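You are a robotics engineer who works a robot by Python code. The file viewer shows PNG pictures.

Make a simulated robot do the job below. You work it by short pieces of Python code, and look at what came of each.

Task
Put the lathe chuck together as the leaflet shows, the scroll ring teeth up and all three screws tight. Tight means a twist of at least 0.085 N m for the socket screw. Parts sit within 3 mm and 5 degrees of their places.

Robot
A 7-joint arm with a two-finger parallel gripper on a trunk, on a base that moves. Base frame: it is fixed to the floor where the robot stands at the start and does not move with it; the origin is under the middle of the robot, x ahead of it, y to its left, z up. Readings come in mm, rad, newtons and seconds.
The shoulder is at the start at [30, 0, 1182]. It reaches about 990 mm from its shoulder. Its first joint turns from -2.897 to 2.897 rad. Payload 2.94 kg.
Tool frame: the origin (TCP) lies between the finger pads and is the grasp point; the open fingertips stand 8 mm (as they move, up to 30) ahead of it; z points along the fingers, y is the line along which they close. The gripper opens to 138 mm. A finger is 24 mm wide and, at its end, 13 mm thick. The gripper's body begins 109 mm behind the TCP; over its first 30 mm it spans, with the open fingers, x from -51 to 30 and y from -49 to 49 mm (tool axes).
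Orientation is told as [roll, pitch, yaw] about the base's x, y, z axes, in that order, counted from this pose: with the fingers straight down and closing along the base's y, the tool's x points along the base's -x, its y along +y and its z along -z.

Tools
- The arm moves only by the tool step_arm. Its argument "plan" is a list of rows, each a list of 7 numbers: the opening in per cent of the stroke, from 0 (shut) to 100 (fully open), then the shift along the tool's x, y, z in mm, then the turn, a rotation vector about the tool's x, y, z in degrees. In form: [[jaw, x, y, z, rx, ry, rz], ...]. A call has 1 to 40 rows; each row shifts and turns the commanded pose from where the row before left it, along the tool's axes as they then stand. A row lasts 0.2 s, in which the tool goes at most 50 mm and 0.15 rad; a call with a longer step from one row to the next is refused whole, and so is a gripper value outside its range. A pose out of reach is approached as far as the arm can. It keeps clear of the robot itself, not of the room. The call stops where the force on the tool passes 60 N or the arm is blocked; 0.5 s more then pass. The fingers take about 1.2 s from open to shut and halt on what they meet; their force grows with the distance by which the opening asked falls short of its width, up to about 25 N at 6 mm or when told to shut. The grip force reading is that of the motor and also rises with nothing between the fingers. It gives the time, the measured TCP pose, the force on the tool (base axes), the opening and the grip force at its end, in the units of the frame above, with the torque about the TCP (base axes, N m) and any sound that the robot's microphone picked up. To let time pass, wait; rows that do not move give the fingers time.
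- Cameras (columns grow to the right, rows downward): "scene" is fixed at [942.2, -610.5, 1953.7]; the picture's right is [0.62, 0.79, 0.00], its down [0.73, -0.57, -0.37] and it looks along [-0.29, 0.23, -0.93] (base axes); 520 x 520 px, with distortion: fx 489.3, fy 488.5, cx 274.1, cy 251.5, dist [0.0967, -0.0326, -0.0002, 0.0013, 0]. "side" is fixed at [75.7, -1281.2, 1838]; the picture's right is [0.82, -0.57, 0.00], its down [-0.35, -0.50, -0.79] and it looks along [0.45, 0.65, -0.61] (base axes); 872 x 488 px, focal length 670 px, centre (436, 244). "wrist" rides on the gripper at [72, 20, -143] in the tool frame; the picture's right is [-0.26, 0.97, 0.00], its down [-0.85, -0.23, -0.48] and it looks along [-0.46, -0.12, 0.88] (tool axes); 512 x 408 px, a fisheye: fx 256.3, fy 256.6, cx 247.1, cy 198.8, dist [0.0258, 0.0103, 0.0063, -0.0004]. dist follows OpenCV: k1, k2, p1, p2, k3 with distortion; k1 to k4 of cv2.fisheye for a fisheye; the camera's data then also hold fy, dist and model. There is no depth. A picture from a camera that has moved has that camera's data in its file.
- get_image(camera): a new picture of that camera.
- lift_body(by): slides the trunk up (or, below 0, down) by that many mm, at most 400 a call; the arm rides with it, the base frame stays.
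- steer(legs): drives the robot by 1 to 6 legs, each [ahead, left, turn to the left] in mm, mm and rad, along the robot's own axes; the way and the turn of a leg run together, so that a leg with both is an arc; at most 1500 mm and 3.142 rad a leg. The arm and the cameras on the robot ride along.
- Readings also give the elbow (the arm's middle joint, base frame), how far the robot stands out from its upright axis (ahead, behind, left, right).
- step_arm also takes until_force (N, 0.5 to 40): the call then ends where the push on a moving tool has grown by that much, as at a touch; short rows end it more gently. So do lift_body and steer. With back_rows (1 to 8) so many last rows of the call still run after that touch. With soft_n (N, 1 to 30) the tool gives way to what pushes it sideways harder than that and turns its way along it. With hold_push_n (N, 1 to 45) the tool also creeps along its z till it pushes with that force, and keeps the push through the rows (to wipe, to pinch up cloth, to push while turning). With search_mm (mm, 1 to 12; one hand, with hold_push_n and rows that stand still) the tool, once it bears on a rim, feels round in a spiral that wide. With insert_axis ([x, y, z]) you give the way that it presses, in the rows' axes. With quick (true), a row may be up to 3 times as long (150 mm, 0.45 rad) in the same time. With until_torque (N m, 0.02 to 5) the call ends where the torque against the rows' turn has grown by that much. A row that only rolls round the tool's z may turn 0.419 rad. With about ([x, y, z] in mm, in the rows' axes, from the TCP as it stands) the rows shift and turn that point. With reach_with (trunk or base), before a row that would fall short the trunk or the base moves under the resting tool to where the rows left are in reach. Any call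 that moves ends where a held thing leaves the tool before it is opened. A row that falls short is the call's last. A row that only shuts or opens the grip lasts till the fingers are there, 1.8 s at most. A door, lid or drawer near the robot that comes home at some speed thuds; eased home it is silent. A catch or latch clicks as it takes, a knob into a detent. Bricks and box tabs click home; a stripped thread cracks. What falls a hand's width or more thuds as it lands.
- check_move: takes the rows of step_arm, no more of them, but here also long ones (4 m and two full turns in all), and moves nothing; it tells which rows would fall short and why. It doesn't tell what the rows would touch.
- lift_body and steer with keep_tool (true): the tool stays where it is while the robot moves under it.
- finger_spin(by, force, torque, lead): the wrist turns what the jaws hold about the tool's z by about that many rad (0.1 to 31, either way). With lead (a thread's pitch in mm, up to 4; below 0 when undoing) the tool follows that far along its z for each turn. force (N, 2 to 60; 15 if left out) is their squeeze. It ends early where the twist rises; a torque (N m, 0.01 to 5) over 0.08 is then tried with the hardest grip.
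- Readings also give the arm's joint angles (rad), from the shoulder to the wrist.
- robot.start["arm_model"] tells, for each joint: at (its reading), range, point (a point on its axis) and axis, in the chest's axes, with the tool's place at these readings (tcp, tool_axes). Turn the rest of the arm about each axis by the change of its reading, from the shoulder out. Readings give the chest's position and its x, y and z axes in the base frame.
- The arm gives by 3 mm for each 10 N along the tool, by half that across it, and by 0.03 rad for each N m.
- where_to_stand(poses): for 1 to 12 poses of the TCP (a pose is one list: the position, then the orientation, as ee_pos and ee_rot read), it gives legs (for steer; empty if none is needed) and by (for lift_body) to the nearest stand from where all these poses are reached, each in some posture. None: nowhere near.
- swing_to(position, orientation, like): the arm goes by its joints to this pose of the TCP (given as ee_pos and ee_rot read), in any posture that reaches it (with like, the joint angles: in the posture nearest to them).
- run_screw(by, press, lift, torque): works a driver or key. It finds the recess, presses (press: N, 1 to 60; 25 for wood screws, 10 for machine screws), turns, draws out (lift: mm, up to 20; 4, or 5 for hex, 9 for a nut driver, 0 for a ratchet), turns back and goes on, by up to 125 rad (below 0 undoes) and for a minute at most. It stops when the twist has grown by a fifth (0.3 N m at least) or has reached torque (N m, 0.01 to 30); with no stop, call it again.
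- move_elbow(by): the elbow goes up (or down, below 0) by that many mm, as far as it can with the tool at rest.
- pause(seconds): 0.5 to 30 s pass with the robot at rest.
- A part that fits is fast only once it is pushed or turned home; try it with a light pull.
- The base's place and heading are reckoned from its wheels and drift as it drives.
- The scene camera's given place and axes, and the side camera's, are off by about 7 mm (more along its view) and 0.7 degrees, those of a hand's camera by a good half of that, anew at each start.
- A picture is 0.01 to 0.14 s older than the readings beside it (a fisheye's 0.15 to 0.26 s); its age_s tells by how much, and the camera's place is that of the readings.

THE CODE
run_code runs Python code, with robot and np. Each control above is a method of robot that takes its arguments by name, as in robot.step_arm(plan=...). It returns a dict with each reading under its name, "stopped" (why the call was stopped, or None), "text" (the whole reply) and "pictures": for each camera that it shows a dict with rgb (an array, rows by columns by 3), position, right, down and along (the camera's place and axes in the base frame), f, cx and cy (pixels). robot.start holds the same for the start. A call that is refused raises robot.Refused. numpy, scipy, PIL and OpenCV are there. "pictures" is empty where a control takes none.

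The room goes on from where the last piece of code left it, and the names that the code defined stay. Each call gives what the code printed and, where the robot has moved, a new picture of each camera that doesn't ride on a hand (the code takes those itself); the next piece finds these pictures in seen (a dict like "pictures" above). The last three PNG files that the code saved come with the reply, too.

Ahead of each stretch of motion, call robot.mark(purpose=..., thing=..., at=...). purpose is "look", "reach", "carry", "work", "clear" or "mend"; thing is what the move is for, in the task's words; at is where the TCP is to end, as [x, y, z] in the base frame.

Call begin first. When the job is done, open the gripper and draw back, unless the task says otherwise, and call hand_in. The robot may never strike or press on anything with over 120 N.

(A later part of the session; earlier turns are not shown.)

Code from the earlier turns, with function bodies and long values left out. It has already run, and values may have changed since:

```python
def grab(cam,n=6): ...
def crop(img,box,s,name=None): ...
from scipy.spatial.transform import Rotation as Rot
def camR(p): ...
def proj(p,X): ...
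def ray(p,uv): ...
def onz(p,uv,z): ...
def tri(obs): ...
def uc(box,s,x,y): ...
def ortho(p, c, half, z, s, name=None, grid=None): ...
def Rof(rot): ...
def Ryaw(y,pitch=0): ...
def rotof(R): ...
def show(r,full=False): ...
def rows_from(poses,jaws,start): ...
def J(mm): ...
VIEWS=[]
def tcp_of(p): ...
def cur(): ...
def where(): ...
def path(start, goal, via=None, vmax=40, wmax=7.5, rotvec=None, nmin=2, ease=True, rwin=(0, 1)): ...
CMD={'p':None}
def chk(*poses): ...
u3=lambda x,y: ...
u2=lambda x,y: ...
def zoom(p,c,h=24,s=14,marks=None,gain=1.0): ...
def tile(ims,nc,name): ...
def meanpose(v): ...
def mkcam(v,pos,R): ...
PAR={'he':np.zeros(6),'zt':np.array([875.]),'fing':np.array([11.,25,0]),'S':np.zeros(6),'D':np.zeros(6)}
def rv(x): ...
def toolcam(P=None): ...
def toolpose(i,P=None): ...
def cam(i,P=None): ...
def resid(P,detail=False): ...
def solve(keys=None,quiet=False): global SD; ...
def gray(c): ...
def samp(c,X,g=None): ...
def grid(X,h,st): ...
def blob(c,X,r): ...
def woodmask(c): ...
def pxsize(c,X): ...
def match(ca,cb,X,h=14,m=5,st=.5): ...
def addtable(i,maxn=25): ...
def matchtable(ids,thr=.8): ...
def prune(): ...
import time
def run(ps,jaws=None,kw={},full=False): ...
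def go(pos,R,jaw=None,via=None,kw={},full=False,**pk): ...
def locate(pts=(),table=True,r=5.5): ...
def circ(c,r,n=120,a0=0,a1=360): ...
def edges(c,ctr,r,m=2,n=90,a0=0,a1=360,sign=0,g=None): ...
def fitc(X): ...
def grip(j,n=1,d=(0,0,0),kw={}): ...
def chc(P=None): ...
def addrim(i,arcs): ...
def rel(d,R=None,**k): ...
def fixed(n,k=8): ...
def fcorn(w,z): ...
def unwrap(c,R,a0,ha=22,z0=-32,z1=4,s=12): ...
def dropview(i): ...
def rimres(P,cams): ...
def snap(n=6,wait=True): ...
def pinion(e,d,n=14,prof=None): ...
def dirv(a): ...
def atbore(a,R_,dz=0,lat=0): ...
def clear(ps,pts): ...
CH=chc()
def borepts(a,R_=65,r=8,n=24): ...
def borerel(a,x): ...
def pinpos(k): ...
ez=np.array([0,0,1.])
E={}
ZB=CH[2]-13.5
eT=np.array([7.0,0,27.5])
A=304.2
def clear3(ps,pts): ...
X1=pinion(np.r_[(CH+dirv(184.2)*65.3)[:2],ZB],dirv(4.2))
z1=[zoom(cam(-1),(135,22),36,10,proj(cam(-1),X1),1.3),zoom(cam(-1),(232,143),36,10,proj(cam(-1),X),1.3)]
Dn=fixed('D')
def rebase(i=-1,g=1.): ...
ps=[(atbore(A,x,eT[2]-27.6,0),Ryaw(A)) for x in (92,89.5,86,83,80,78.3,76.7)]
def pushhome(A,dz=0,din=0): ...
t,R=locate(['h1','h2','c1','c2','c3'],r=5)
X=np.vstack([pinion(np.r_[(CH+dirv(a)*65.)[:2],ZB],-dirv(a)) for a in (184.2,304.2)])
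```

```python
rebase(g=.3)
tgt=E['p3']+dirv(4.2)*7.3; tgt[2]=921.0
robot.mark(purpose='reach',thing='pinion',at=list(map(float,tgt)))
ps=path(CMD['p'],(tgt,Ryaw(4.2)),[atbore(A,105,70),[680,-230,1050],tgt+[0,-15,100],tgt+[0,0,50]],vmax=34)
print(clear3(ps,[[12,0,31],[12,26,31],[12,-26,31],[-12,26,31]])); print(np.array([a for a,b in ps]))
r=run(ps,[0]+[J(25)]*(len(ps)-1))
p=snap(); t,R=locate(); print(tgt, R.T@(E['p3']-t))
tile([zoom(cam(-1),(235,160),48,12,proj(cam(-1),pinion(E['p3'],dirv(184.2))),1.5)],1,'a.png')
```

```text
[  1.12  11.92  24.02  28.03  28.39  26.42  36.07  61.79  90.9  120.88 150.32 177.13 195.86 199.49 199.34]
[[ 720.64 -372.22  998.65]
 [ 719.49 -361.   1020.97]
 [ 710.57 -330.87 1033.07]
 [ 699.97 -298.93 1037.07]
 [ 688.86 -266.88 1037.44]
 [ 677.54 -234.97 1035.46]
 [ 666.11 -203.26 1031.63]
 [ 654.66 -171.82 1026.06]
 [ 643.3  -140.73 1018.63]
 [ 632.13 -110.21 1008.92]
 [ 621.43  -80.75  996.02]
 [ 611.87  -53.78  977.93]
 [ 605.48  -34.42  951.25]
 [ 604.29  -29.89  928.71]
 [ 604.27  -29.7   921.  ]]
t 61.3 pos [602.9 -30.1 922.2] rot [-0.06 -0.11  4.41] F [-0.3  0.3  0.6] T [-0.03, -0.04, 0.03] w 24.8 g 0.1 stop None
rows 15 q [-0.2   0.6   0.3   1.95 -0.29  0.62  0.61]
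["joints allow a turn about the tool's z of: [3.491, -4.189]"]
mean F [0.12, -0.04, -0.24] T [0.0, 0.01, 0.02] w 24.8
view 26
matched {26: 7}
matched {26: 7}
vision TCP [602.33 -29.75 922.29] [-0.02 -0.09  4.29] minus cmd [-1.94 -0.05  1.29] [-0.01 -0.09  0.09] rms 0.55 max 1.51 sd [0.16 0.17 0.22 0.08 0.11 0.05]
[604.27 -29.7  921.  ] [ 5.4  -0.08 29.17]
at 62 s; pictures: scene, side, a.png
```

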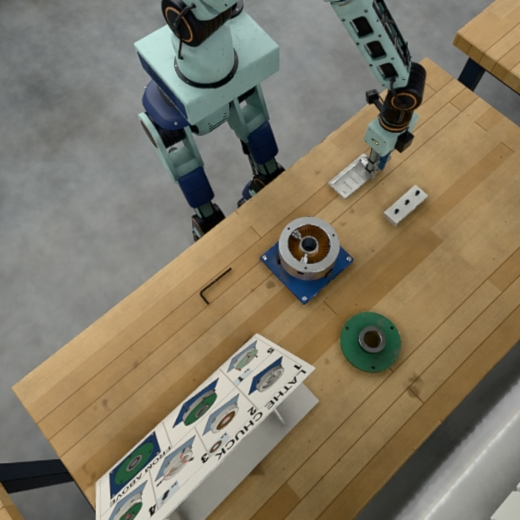

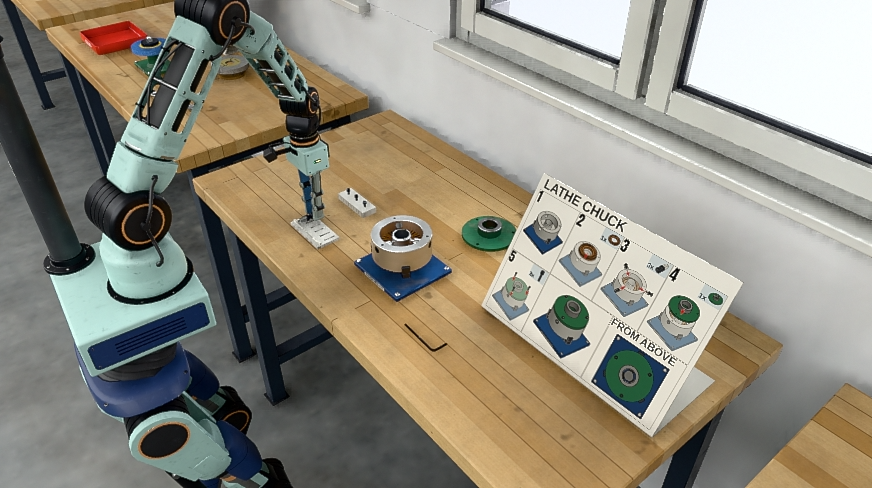

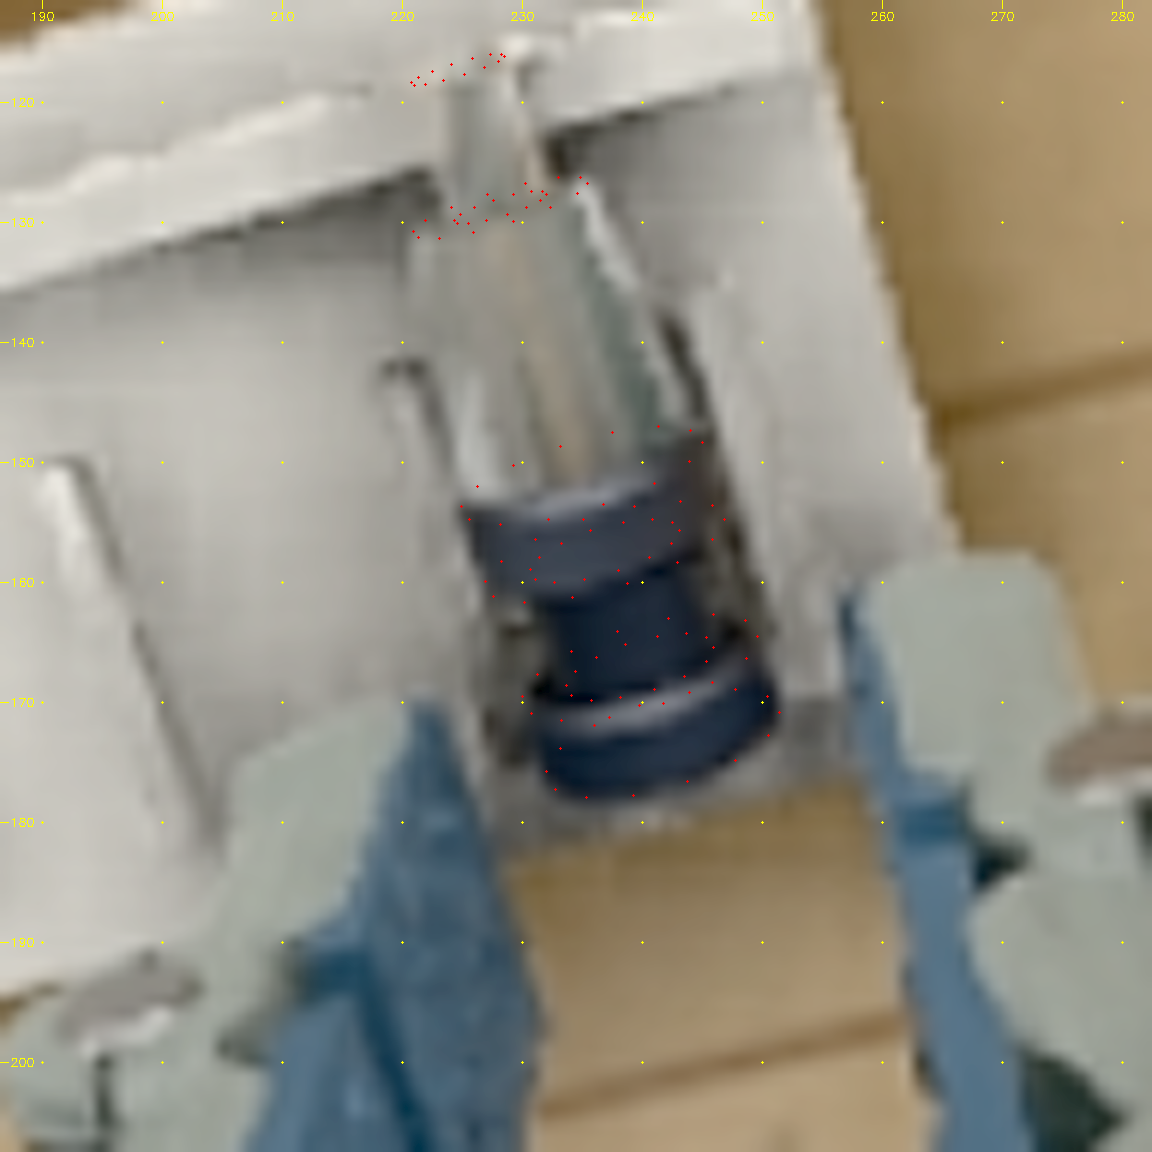

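```python
p0,R=CMD['p']; q=p0+[1.3,0.1,-1.0]
r=run([(q,R),(q,R)],[J(21),0])
p=snap(); t,R=locate(); eT=R.T@(E['p3']-t); print(eT); eT[1]=0
z1=zoom(cam(-1),(232,150),36,10,proj(cam(-1),pinion(E['p3'],dirv(184.2))),1.5)
if 15<r['width']<17 and 5.8<eT[0]<8.2:
    ZB=CH[2]-14.1; A=64.2; rebase(g=.7)
    robot.mark(purpose='carry',thing='pinion',at=list(map(float,atbore(A,77))))
    dz=eT[2]-27.6
    ps=path(CMD['p'],(atbore(A,119,dz),Ryaw(A)),[CMD['p'][0]+[0,0,80],atbore(A,200,dz+5),atbore(A,160,dz)],vmax=30,rwin=(.08,.97))
    print(clear3(ps,[[51,0,30],[40,0,33],[20,0,35],[0,22,31],[0,-22,31]])); print(np.array([a for a,b in ps]))
    r=run(ps); p=snap(); t,R=locate(['h3','c1','c3'],r=5)
    print('end',borerel(A,t+R@eT),'tip',borerel(A,t+R@(eT+[43.5,0,0])))
    tile([z1,zoom(cam(-1),(232,143),36,10,proj(cam(-1),pinion(t+R@eT,R[:,0])),1.3)],2,'a.png'); crop(p['rgb'],(0,0,512,408),2,'w.png')
```

```text
t 62.5 pos [604.4 -29.9 923.3] rot [-0.06 -0.06  4.35] F [-0.4 -0.5 -0.2] T [-0.01, 0.03, -0.02] w 15.9 g 24.6 stop None
rows 2 q [-0.2   0.61  0.29  1.94 -0.29  0.63  0.61]
["joints allow a turn about the tool's z of: [3.491, -4.189]"]
mean F [-0.29, 0.0, 0.31] T [-0.01, 0.02, 0.02] w 15.9
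view 27
matched {27: 6}
matched {27: 7}
vision TCP [604.26 -28.84 921.34] [-0.04 -0.08  4.26] minus cmd [-1.32  0.76  1.34] [-0.03 -0.09  0.06] rms 0.47 max 0.82 sd [0.16 0.18 0.21 0.08 0.11 0.04]
[ 7.39 -0.83 28.22]
[200.39 192.73 176.26 158.68 140.71 112.07  84.56  57.85  29.68   9.63   3.  ]
[[ 605.48  -29.59  930.14]
 [ 614.09  -35.14  949.95]
 [ 633.17  -48.11  967.53]
 [ 654.9   -64.    978.63]
 [ 676.95  -81.64  985.83]
 [ 698.27 -100.98  990.4 ]
 [ 717.77 -122.48  992.92]
 [ 733.   -147.24  993.62]
 [ 737.27 -175.7   992.79]
 [ 731.24 -194.56  992.2 ]
 [ 728.4  -200.54  992.16]]
t 65.6 pos [ 727.4 -199.5  991.8] rot [ 0.23 -0.23 64.17] F [ 0.4  0.9 -0.2] T [-0.03, -0.01, -0.01] w 15.9 g 25.2 stop None
rows 11 q [ 0.35  0.7   0.57  1.59 -0.43  0.97 -0.77]
["joints allow a turn about the tool's z of: [4.712, -2.618]"]
mean F [-0.12, -0.11, -0.22] T [0.03, -0.02, 0.02] w 15.9
view 28
matched {28: 19}
matched {28: 19}
vision TCP [ 728.51 -200.6   991.93] [ 0.25 -0.28 64.23] minus cmd [ 0.11 -0.05 -0.23] [0.36 0.1  0.03] rms 0.47 max 1.54 sd [0.14 0.15 0.14 0.06 0.05 0.02]
end [111.75  -0.    -0.26] tip [68.26 -0.03 -0.48]
at 66 s; pictures: scene, side, a.png, w.png
```

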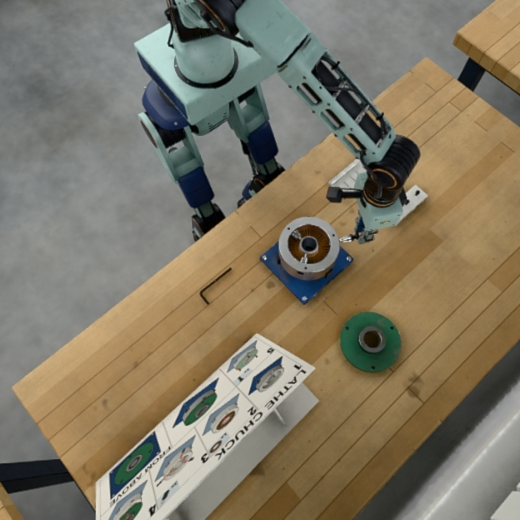

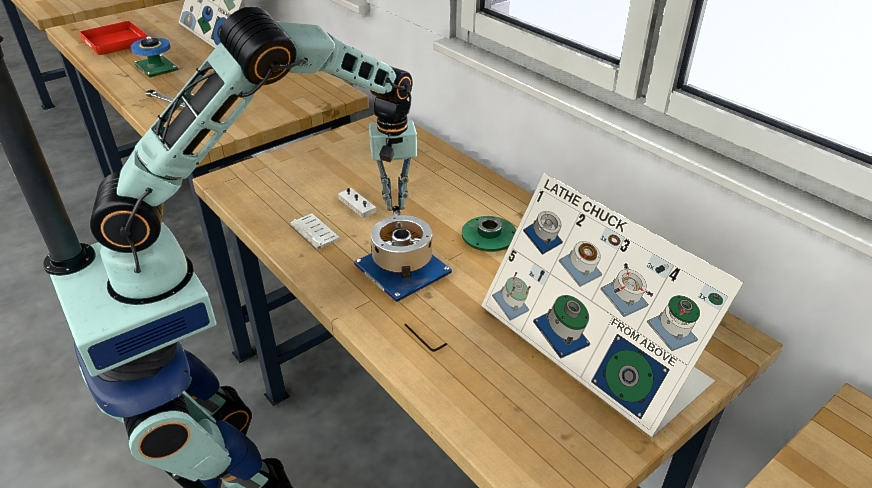

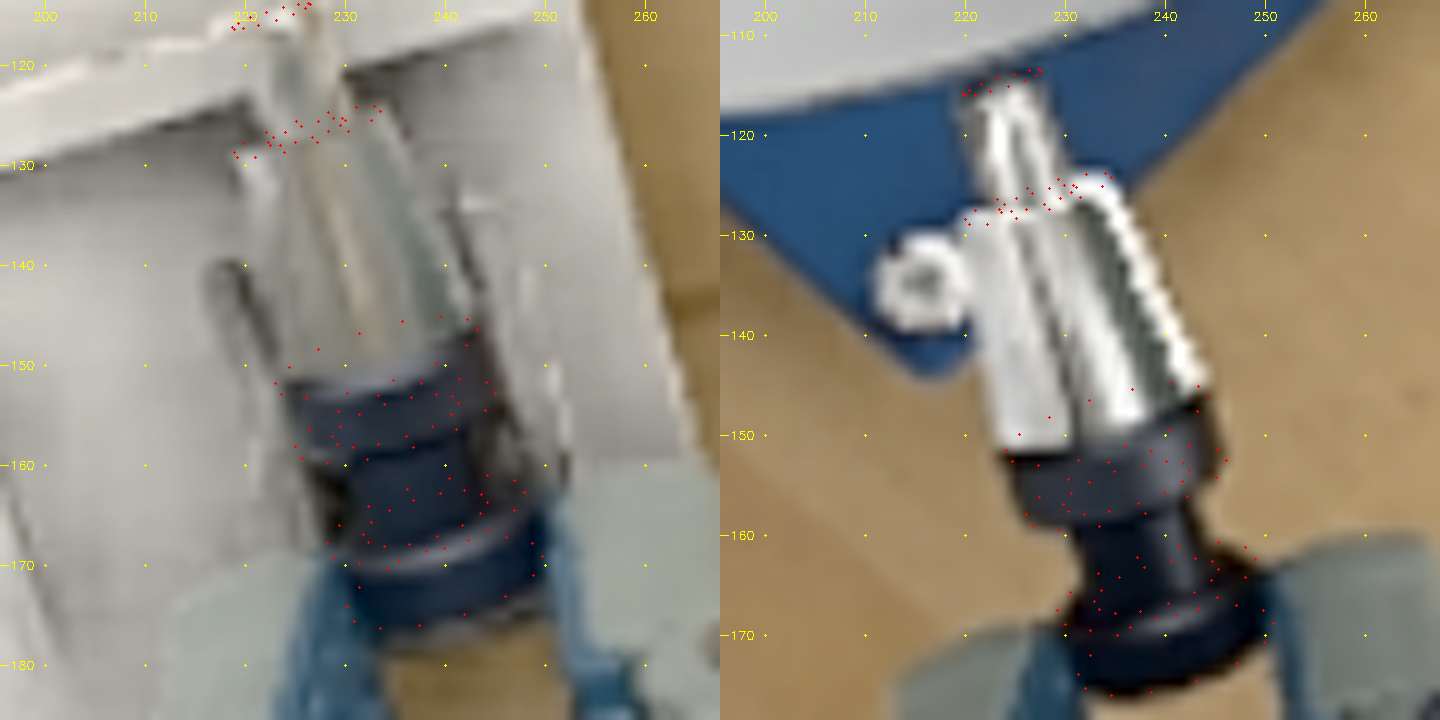

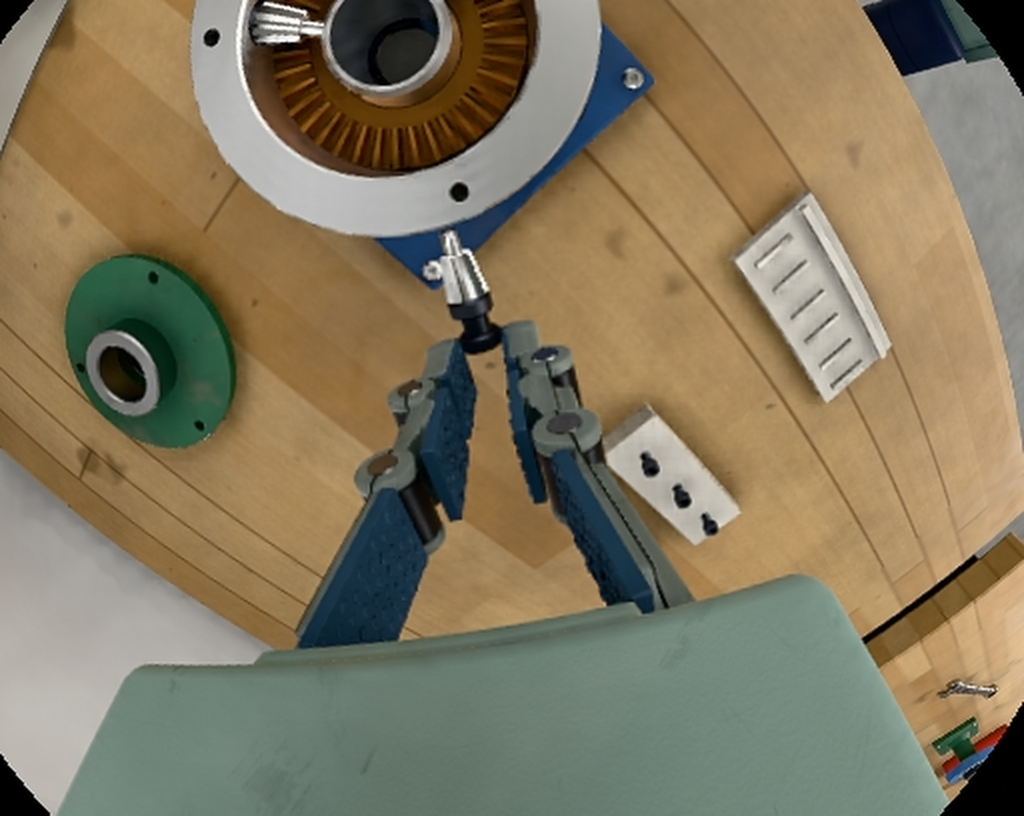

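```python
robot.mark(purpose='work',thing='pinion',at=list(map(float,atbore(A,76.7))))
rebase(g=.5)
ps=[(atbore(A,x,dz,0),Ryaw(A)) for x in (116,111,106,101,96,92,89,86,83,80,78.3,76.7)]
r=run(ps,kw=dict(until_force=6))
p=snap(); t,R=locate(['h2','h3','c1','c3'],r=5)
print('end',borerel(A,t+R@eT),'tip',borerel(A,t+R@(eT+[43.5,0,0])))
tile([zoom(cam(-1),(232,143),40,12,proj(cam(-1),pinion(t+R@eT,R[:,0])),1.3)],1,'a.png')
```

```text
t 68.9 pos [ 708.4 -239.3  992.6] rot [ 0.29 -0.17 64.4 ] F [-0.3  0.5  2.4] T [-0.01, 0.01, 0.0] w 15.9 g 25.0 stop None
rows 12 q [ 0.45  0.66  0.57  1.67 -0.42  0.94 -0.84]
["joints allow a turn about the tool's z of: [4.887, -2.618]"]
mean F [-0.34, 0.98, 2.64] T [-0.04, 0.02, -0.01] w 15.9
view 29
matched {29: 18}
matched {29: 18}
vision TCP [ 709.89 -239.15  992.05] [ 0.27 -0.22 64.33] minus cmd [-0.1  -0.52 -0.1 ] [0.31 0.15 0.13] rms 0.46 max 1.31 sd [0.12 0.15 0.15 0.05 0.04 0.02]
end [68.91 -0.02 -0.13] tip [25.41 -0.11 -0.29]
at 69 s; pictures: scene, side, a.png
```

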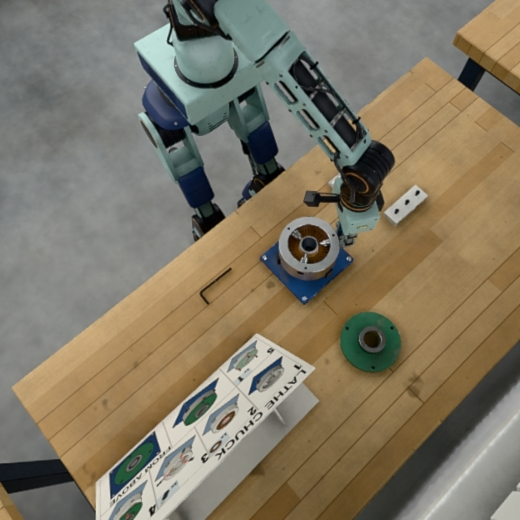

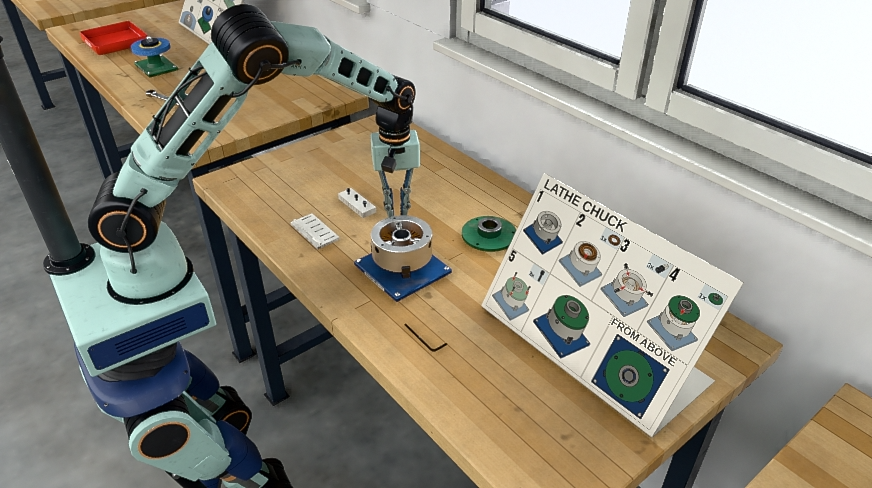

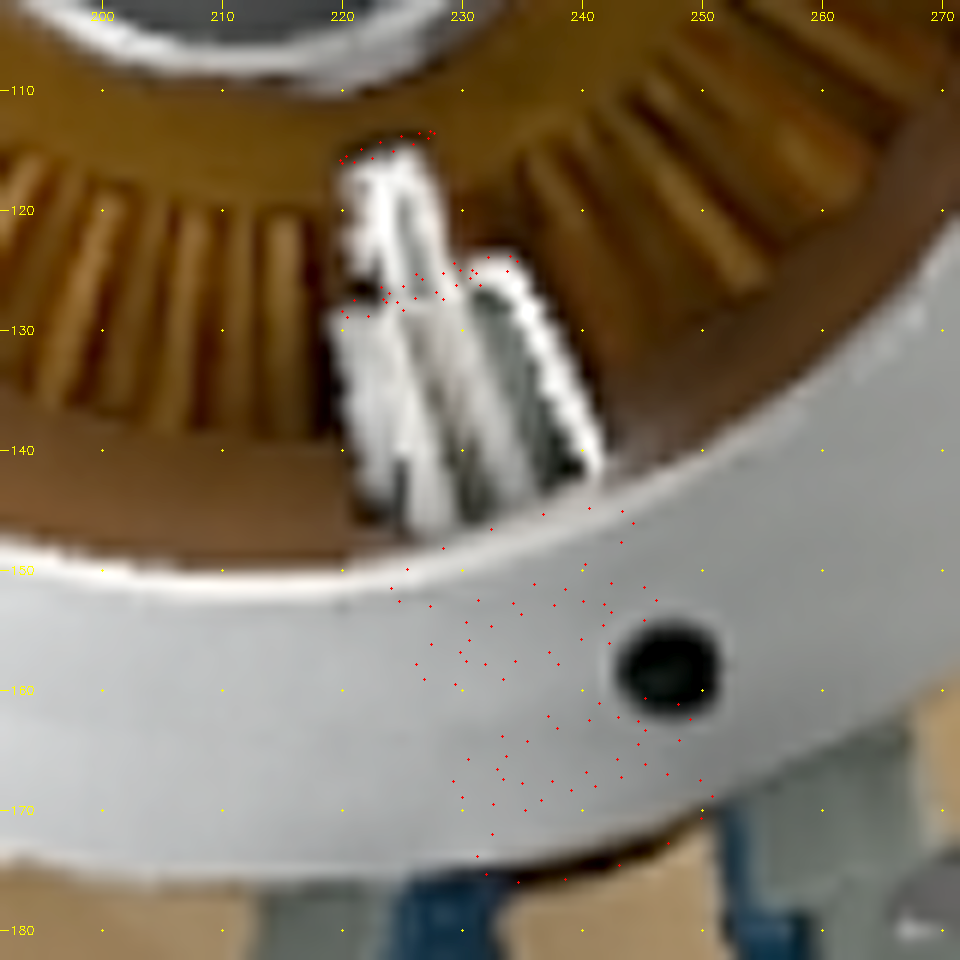

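```python
u=-dirv(A); p0,R=CMD['p']
r=run([(p0,R),(p0-u*4-ez*1.5,R),(p0-u*8-ez*3.5,R),(p0-u*8-ez*3.5,R)],[J(21)]*3+[0])
p1,R=CMD['p']
r=run([(p1+u*a,R) for a in (2.5,4.5,6,7,8,9)],kw=dict(until_force=7)); CMD['ok']=False
p=snap(); t,R=locate(['h2','h3','c1','c3'],r=5)
print('tcp',borerel(A,t))
X=np.vstack([pinion(np.r_[(CH+dirv(a)*65.)[:2],CH[2]-13.3],-dirv(a)) for a in (184.2,304.2,64.2)])
tile([zoom(cam(-1),(210,95),100,6,proj(cam(-1),X),1.2)],1,'a.png')
Sn=fixed('S'); ortho(Sn,CH,70,CH[2]-10,6,'b.png')
```

```text
t 71.1 pos [ 714.9 -232.8  988.8] rot [ 0.   -0.11 64.46] F [-0.5  0.5 -1.8] T [0.05, 0.0, -0.02] w 0.0 g 20.0 stop None
rows 4 q [ 0.42  0.67  0.56  1.66 -0.43  0.93 -0.82]
["joints allow a turn about the tool's z of: [4.887, -2.618]"]
t 72.6 pos [ 708.9 -237.5  990.4] rot [ 0.   -0.23 64.46] F [-0.4  2.2  0.3] T [0.01, -0.02, -0.01] w 0.0 g 20.7 stop None
rows 6 q [ 0.46  0.67  0.59  1.68 -0.44  0.93 -0.82]
["joints allow a turn about the tool's z of: [4.887, -2.618]"]
mean F [-0.07, 2.3, -0.03] T [-0.01, 0.02, -0.03] w 0.0
view 30
matched {30: 18}
matched {30: 18}
vision TCP [ 709.8  -238.33  988.56] [ 0.07 -0.18 64.38] minus cmd [ 0.25  1.2  -0.09] [ 0.19 -0.02  0.18] rms 0.48 max 1.24 sd [0.12 0.14 0.15 0.05 0.04 0.02]
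tcp [76.89  0.3  24.62]
at 73 s; pictures: scene, side, a.png, b.png
```

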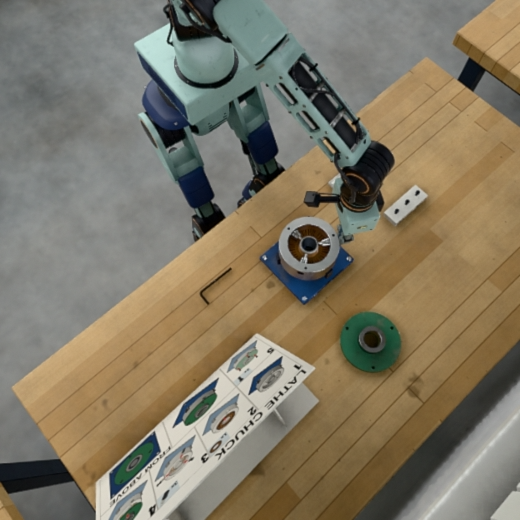

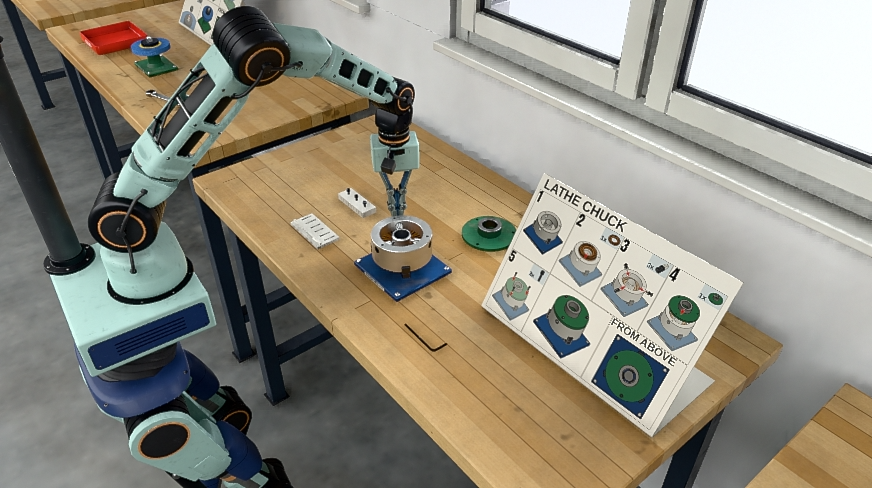

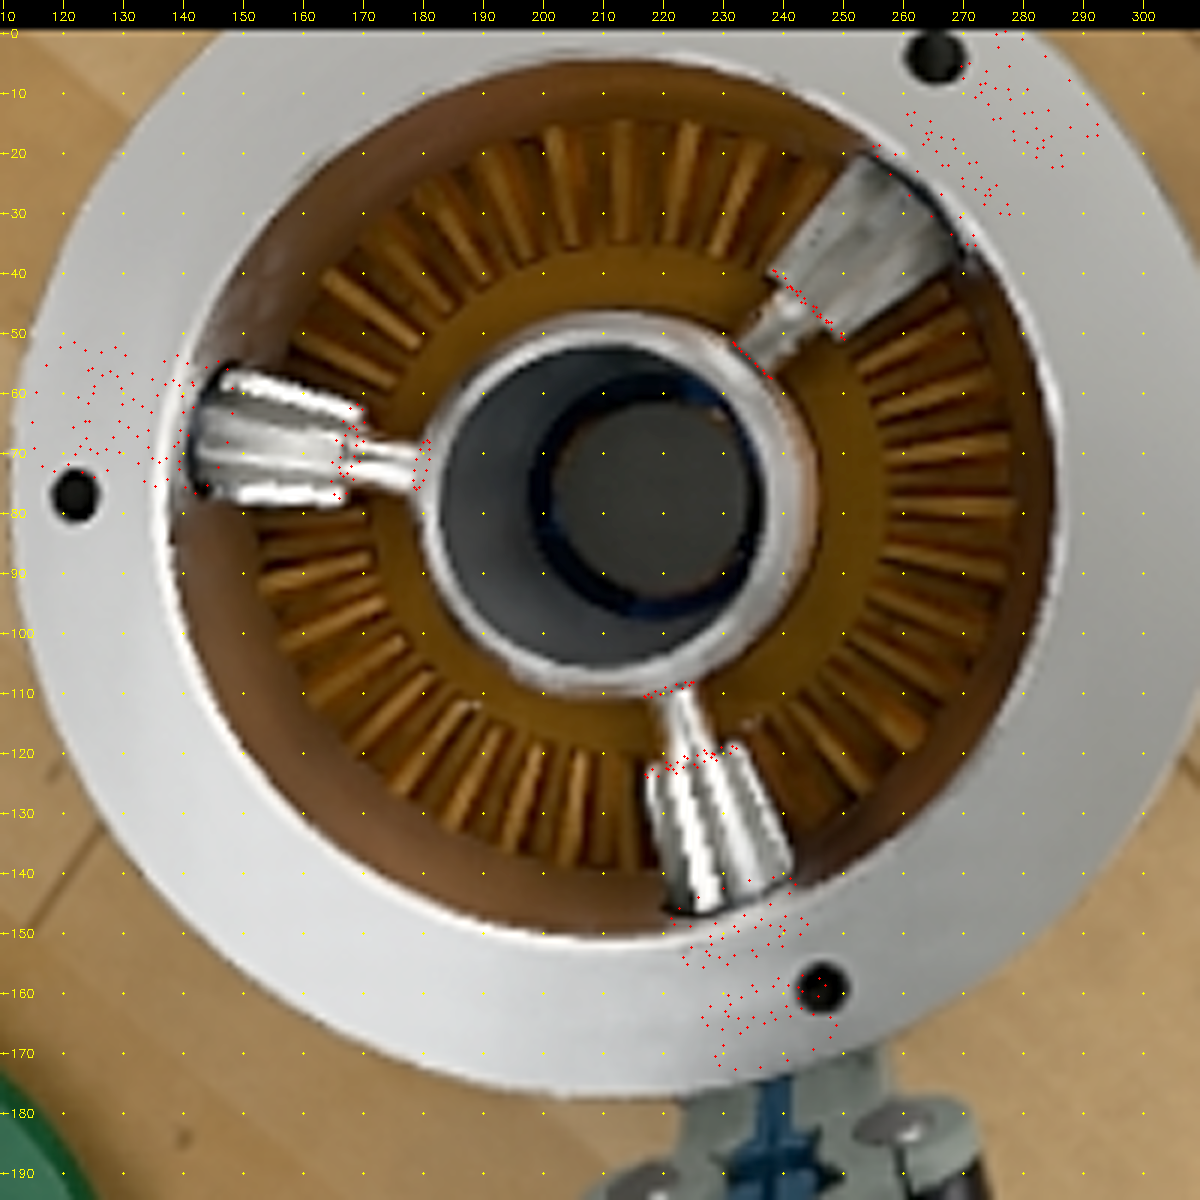

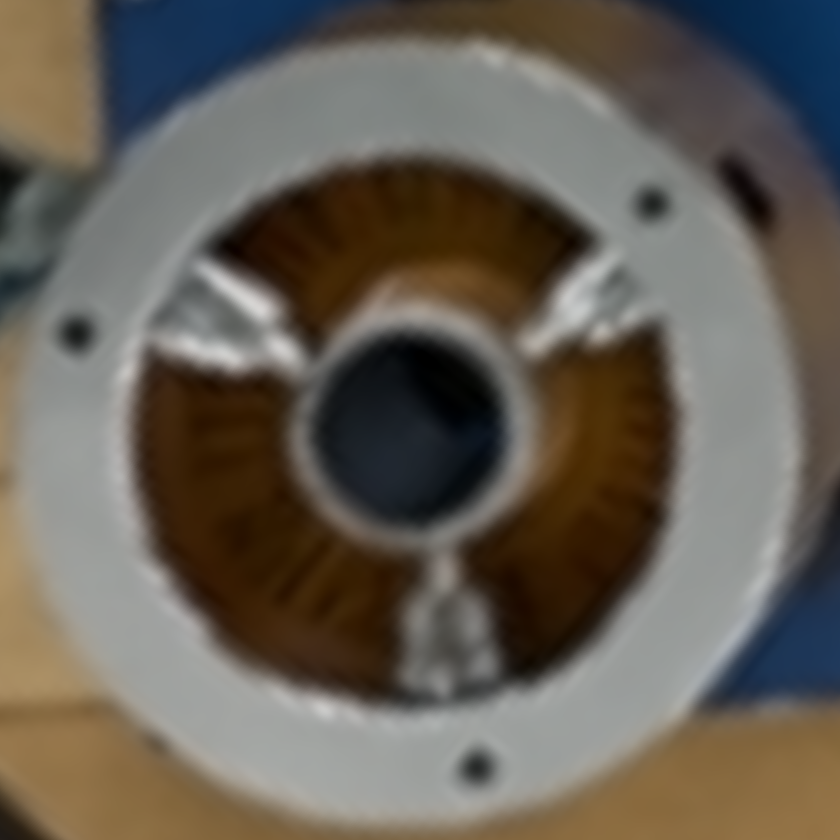

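```python
for i in (13,17,21,23,27): dropview(i)
prune(); t=time.time(); solve(None,True); print(time.time()-t); CH=chc(); print(CH,PAR['he'],PAR['zt'],PAR['fing'],{k[1]:PAR[k][0].round(1) for k in PAR if k[0]=='z' and isinstance(k,tuple)})
print({k:round(float(np.sqrt(np.mean(v**2))),2) for k,v in resid(PAR,True).items() if len(v) and k[0]!='p'})
CV=np.mean([PAR[k] for k in('c1','c2','c3')],0)
ang=lambda d:np.degrees(np.arctan2(d[1],d[0]))
print(np.array([(ang(PAR[k]-CH),np.linalg.norm(PAR[k]-CH)) for k in('h1','h2','h3')]))
print(CV,np.array([(ang(PAR[k]-CV),np.linalg.norm(PAR[k]-CV)) for k in('c1','c2','c3')]))
for h in (18,20,22,24):
    print(h,[fitc(edges(cam(i),CV+[0,0,h],17,3,sign=1)[0])[0] for i in (3,10,22,28)],[fitc(edges(cam(i),CV+[0,0,h],26,3,sign=-1)[0])[0][2].round(2) for i in (3,10,22,28)])
X=np.vstack([circ(CV,65,60),circ(CV-[0,0,8],65,60),circ(CV+[0,0,22],26,30)])
tile([zoom(cam(i),proj(cam(i),CV),h,s,proj(cam(i),X),1.4) for i,h,s in ((4,90,4),(22,60,6),(1,45,8),('D',36,10))],2,'a.png')
```

```text
12.612521648406982
[ 676.48 -307.68  978.  ] [ 1.93  2.82 -4.66 -0.17  0.39  0.2 ] [877.89] [11.69 34.19  0.7 ] {137.9: np.float64(8.7), 111.9: np.float64(19.8), 103.1: np.float64(22.0), 88.8: np.float64(25.1), 33.9: np.float64(31.2), 21.6: np.float64(30.2), 24.9: np.float64(30.8)}
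{('o', 0): 0.4, ('o', 1): 0.46, ('o', 10): 0.37, ('o', 11): 0.47, ('o', 12): 0.37, ('o', 14): 0.39, ('o', 15): 0.32, ('o', 16): 0.36, ('o', 19): 0.38, ('o', 2): 0.54, ('o', 20): 0.35, ('o', 22): 0.24, ('o', 24): 0.37, ('o', 25): 0.32, ('o', 26): 0.3, ('o', 28): 0.33, ('o', 29): 0.31, ('o', 3): 0.38, ('o', 30): 0.33, ('o', 4): 0.58, ('o', 5): 0.22, ('o', 6): 0.31, ('o', 8): 0.32, ('o', 'D'): 0.57, ('o', 'S'): 0.41, 'he': 0.96, 'zt': 0.16, 'flat': 0.12, ('f', 137.9): 1.83, ('f', 111.9): 1.58, ('f', 103.1): 1.26, ('f', 88.8): 1.57, ('f', 33.9): 0.78, ('f', 21.6): 0.78, ('f', 24.9): 0.72, 'fp': 0.41, ('rim', 1): 0.9, ('rim', 2): 0.54, ('rim', 6): 0.71, ('rim', 8): 0.41, ('rim', 10): 0.89, ('rim', 11): 0.71, 'zr': 1.1, 'touch': 3.55}
[[-167.25   56.14]
 [ -47.29   56.18]
 [  72.77   56.19]]
[ 909.1  -321.32  889.57] [[-157.26   56.12]
 [ -37.22   56.06]
 [  82.7    56.06]]
18 [array([ 910.64, -323.3 ,   18.  ]), array([ 912.36, -320.91,   18.2 ]), array([ 910.94, -321.27,   18.03]), array([ 911.73, -322.27,   17.48])] [np.float64(24.92), np.float64(24.75), np.float64(24.91), np.float64(24.92)]
20 [array([ 909.68, -321.9 ,   18.03]), array([ 909.97, -320.87,   18.15]), array([ 909.8 , -321.11,   18.32]), array([ 910.39, -321.57,   17.96])] [np.float64(27.88), np.float64(27.77), np.float64(27.89), np.float64(27.73)]
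22 [array([ 909.24, -321.44,   18.96]), array([ 908.94, -321.26,   18.57]), array([ 909.3 , -321.31,   18.87]), array([ 908.36, -321.01,   17.87])] [np.float64(27.66), np.float64(27.08), np.float64(27.06), np.float64(27.72)]
24 [array([ 908.36, -320.27,   18.53]), array([ 906.69, -321.41,   17.48]), array([ 908.19, -321.33,   18.65]), array([ 907.82, -320.9 ,   18.26])] [np.float64(26.59), np.float64(26.74), np.float64(26.81), np.float64(26.8)]
at 73 s; pictures: a.png
```

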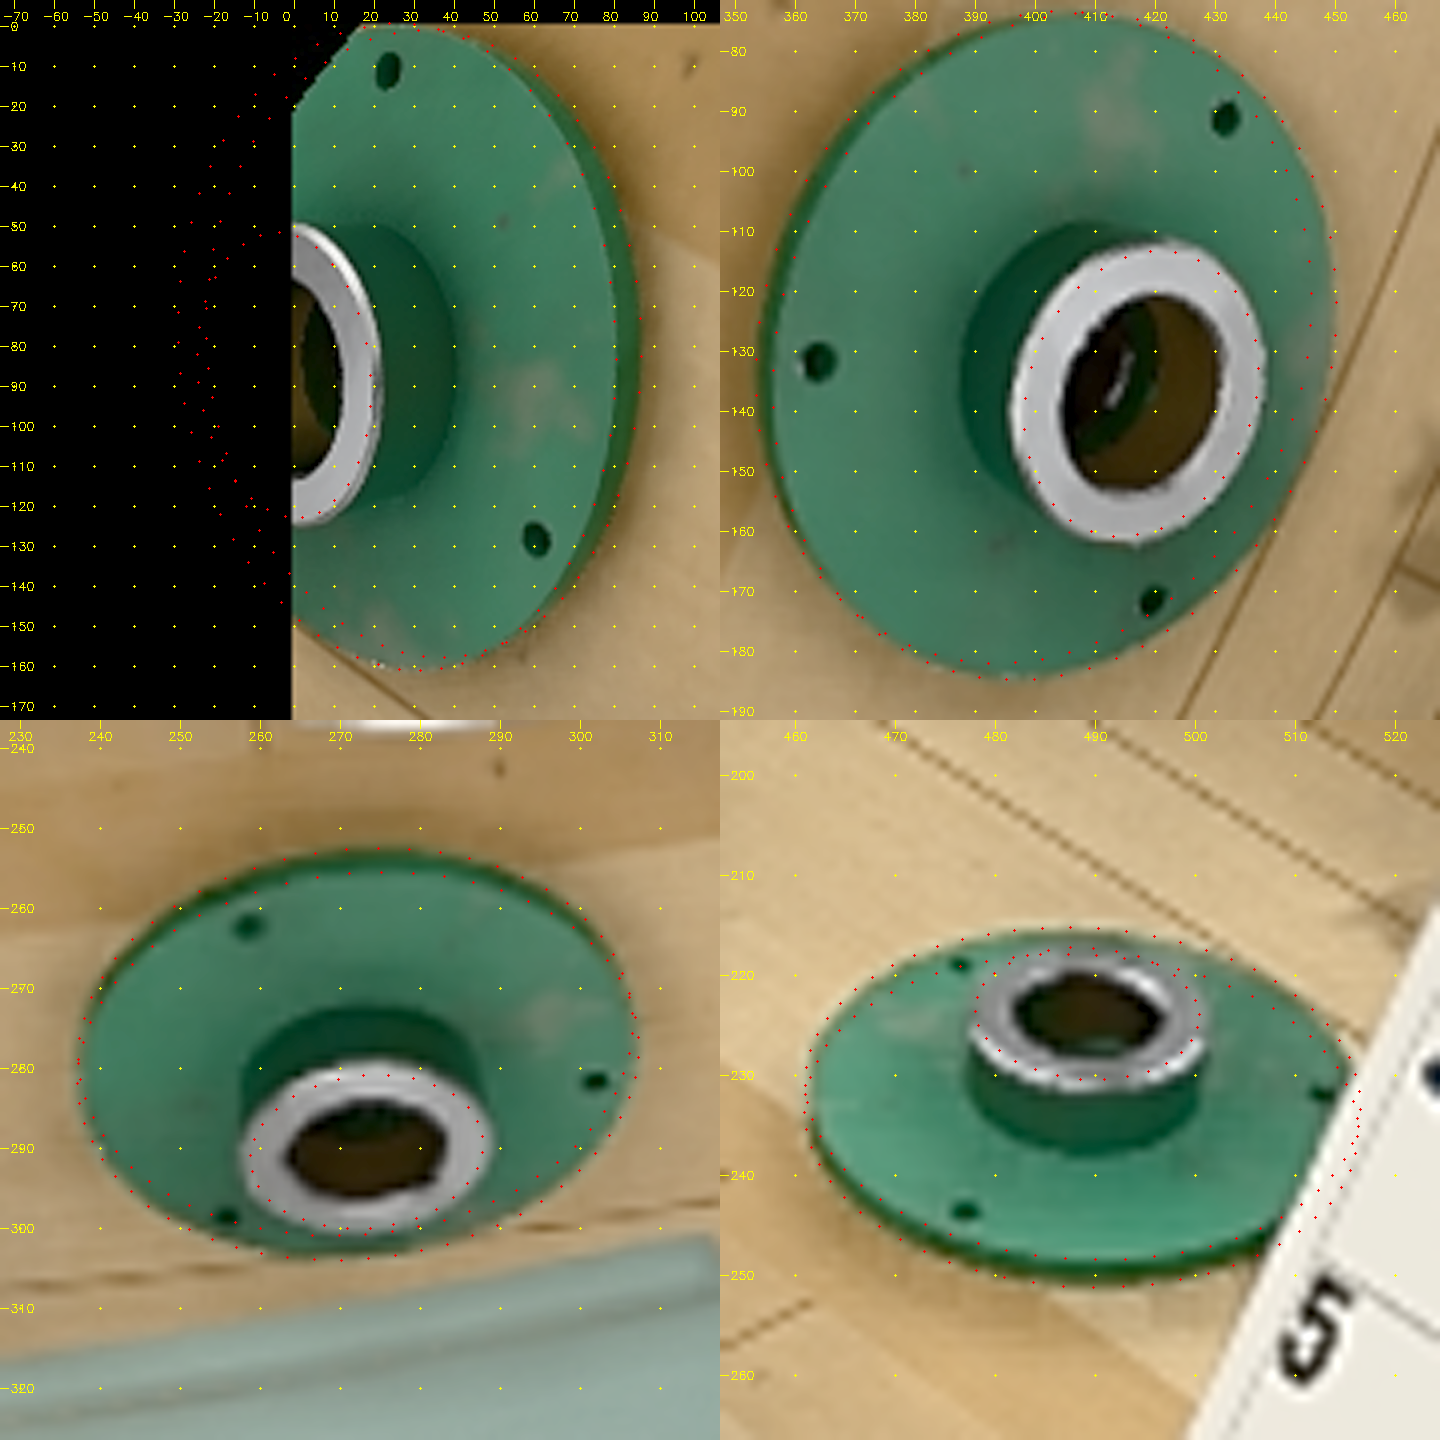

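```python
rebase(g=.3)
Rg=Ryaw(-33,-12); tgt=CV+[0,0,14]-24.3*Rg[:,2]; print(tgt)
robot.mark(purpose='reach',thing='cover',at=list(map(float,tgt)))
ps=path(CMD['p'],(tgt,Rg),[atbore(A,130,15),tgt+[-20,10,90],tgt+[0,0,50]],vmax=32,rwin=(.03,.88),wmax=8.3)
print(clear3(ps,[[12,0,31],[12,50,31],[12,-50,31],[-12,50,31]])); print(np.array([a for a,b in ps]))
js=[0]+[J(76)]*(len(ps)-1)
ck=robot.check_move(plan=rows_from(ps+[(tgt+[-10,0,60],Rg),(tgt+[-60,0,115],Rg)],js+[0,0],CMD['p']))['text']; print(ck)
if ck.startswith('every'):
    r=run(ps,js); p=snap(); crop(p['rgb'],(0,0,512,408),2,'w.png'); t,R=locate(['c1','c2','c3']); print(R.T@(CV+[0,0,14]-t))
```

```text
[ 904.86 -318.57  927.34]
[  4.69  15.99  26.3   35.79  46.04  57.4   69.85  83.23  97.34 108.03 117.65 126.14 131.7  136.6  137.88 137.95]
[[ 712.77 -234.52  990.62]
 [ 725.08 -228.76  995.06]
 [ 743.38 -230.03  998.86]
 [ 761.28 -235.4  1001.06]
 [ 778.62 -242.64 1002.15]
 [ 795.52 -250.94 1002.31]
 [ 812.05 -259.93 1001.54]
 [ 828.26 -269.36  999.76]
 [ 844.11 -279.06  996.79]
 [ 859.53 -288.87  992.27]
 [ 874.27 -298.49  985.61]
 [ 887.64 -307.37  975.84]
 [ 898.08 -314.29  961.9 ]
 [ 903.65 -317.86  944.38]
 [ 904.8  -318.54  931.62]
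 [ 904.86 -318.57  927.34]]
every row is in reach
t 76.6 pos [ 904.2 -318.   928.3] rot [  0.29 -11.86 -33.12] F [ 0.   0.4 -0.3] T [0.01, -0.01, 0.02] w 76.6 g 0.0 stop None
rows 16 q [ 0.14  1.11  0.1   0.9  -0.22  0.95  0.58]
["joints allow a turn about the tool's z of: [2.793, -3.84]"]
mean F [-0.27, 0.33, 0.01] T [0.01, 0.02, 0.0] w 76.6
view 31
matched {31: 4}
matched {31: 4}
vision TCP [ 903.57 -318.74  926.57] [  0.1  -12.01 -33.05] minus cmd [-1.29 -0.17 -0.77] [ 0.07 -0.06 -0.02] rms 0.53 max 0.96 sd [0.15 0.14 0.21 0.09 0.1  0.06]
[-1.12  0.81 23.75]
at 77 s; pictures: scene, side, w.png
```

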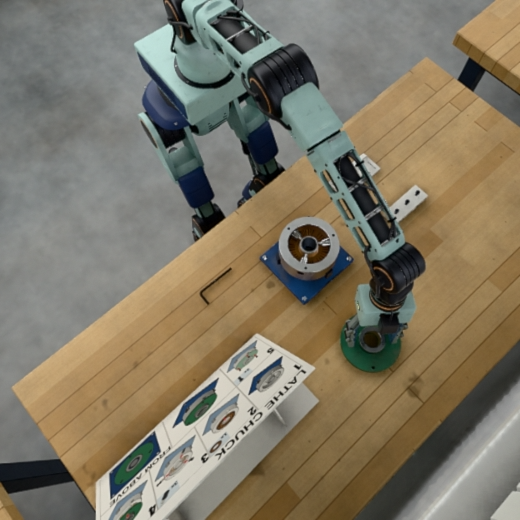

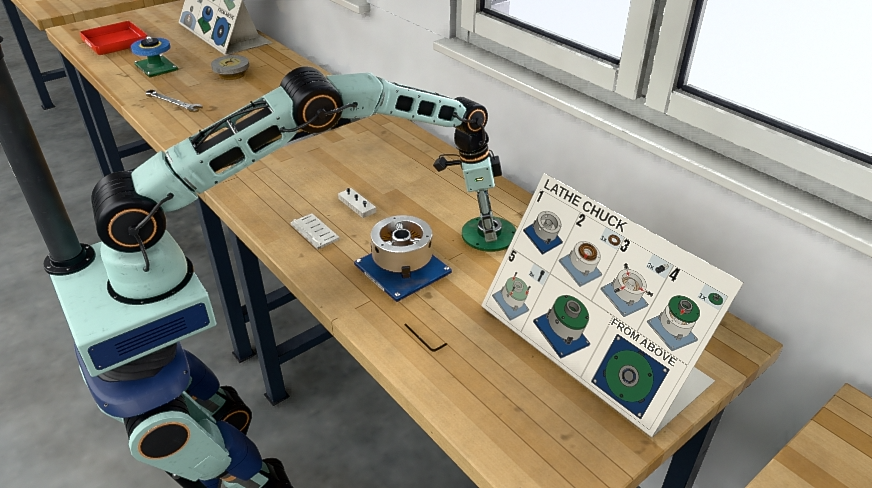

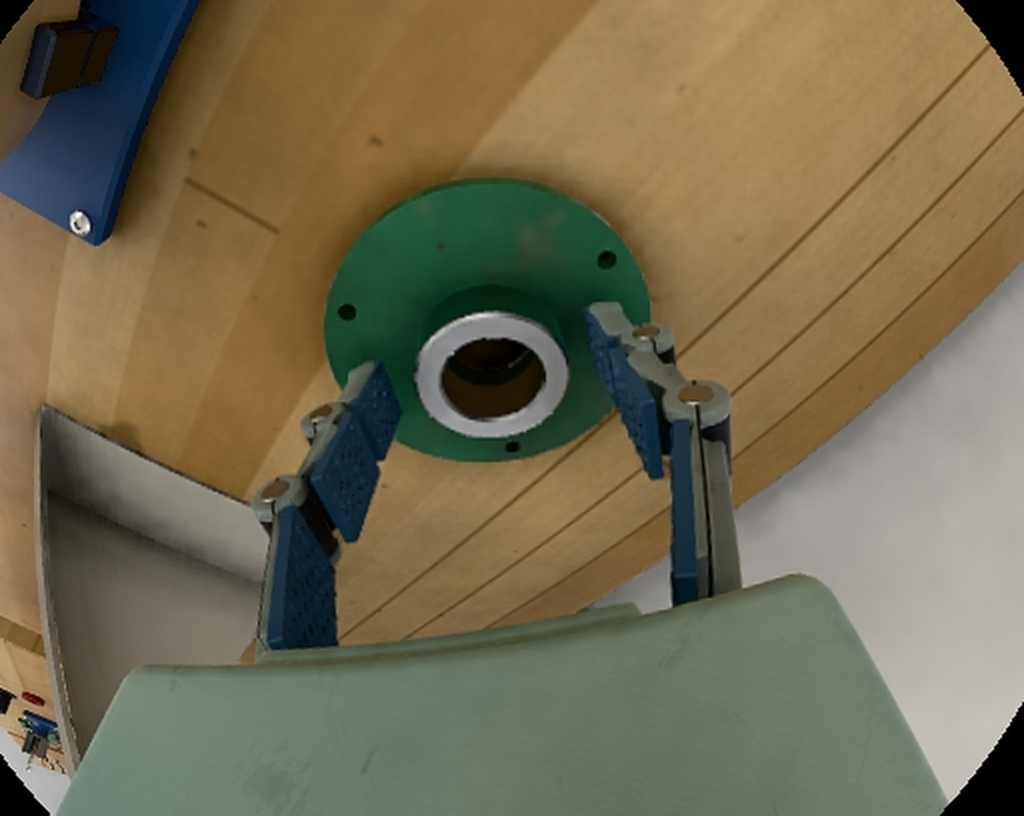

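```python
p0,R=CMD['p']; q=p0+[1.,.2,0]
r=run([(q,R),(q,R)],[J(62),0])
p=snap(); t,R=locate()
c=cam(-1); CW=np.array([blob(c,PAR[k],5) for k in('c1','c2','c3')]); print(CW-np.array([PAR[k] for k in('c1','c2','c3')]))
CT=(CW-t)@R; CUV=proj(c,CW); print(CT,CUV); nT=R.T@ez
```

```text
t 78.2 pos [ 905.1 -318.   926.8] rot [  0.17 -11.97 -32.95] F [ 0.7  0.9 -0.9] T [-0.13, 0.12, 0.02] w 54.5 g 24.7 stop None
rows 2 q [ 0.14  1.11  0.1   0.9  -0.22  0.96  0.58]
["joints allow a turn about the tool's z of: [2.793, -3.84]"]
mean F [0.08, 0.19, 0.03] T [0.02, 0.02, 0.02] w 54.5
view 32
matched {32: 4}
matched {32: 4}
vision TCP [ 904.79 -318.77  925.98] [  0.1  -12.04 -32.92] minus cmd [-1.07 -0.4  -1.36] [ 0.06 -0.09  0.1 ] rms 0.59 max 0.95 sd [0.2  0.19 0.26 0.1  0.11 0.06]
[[-0.11 -0.35 -0.  ]
 [-0.   -0.25 -0.  ]
 [ 0.13 -0.06  0.  ]]
[[ 33.58 -46.55  29.98]
 [-52.09  -4.3   48.34]
 [ 26.28  50.71  31.71]] [[171.4  155.2 ]
 [254.88 223.04]
 [302.18 129.18]]
at 79 s; pictures: scene, side
```

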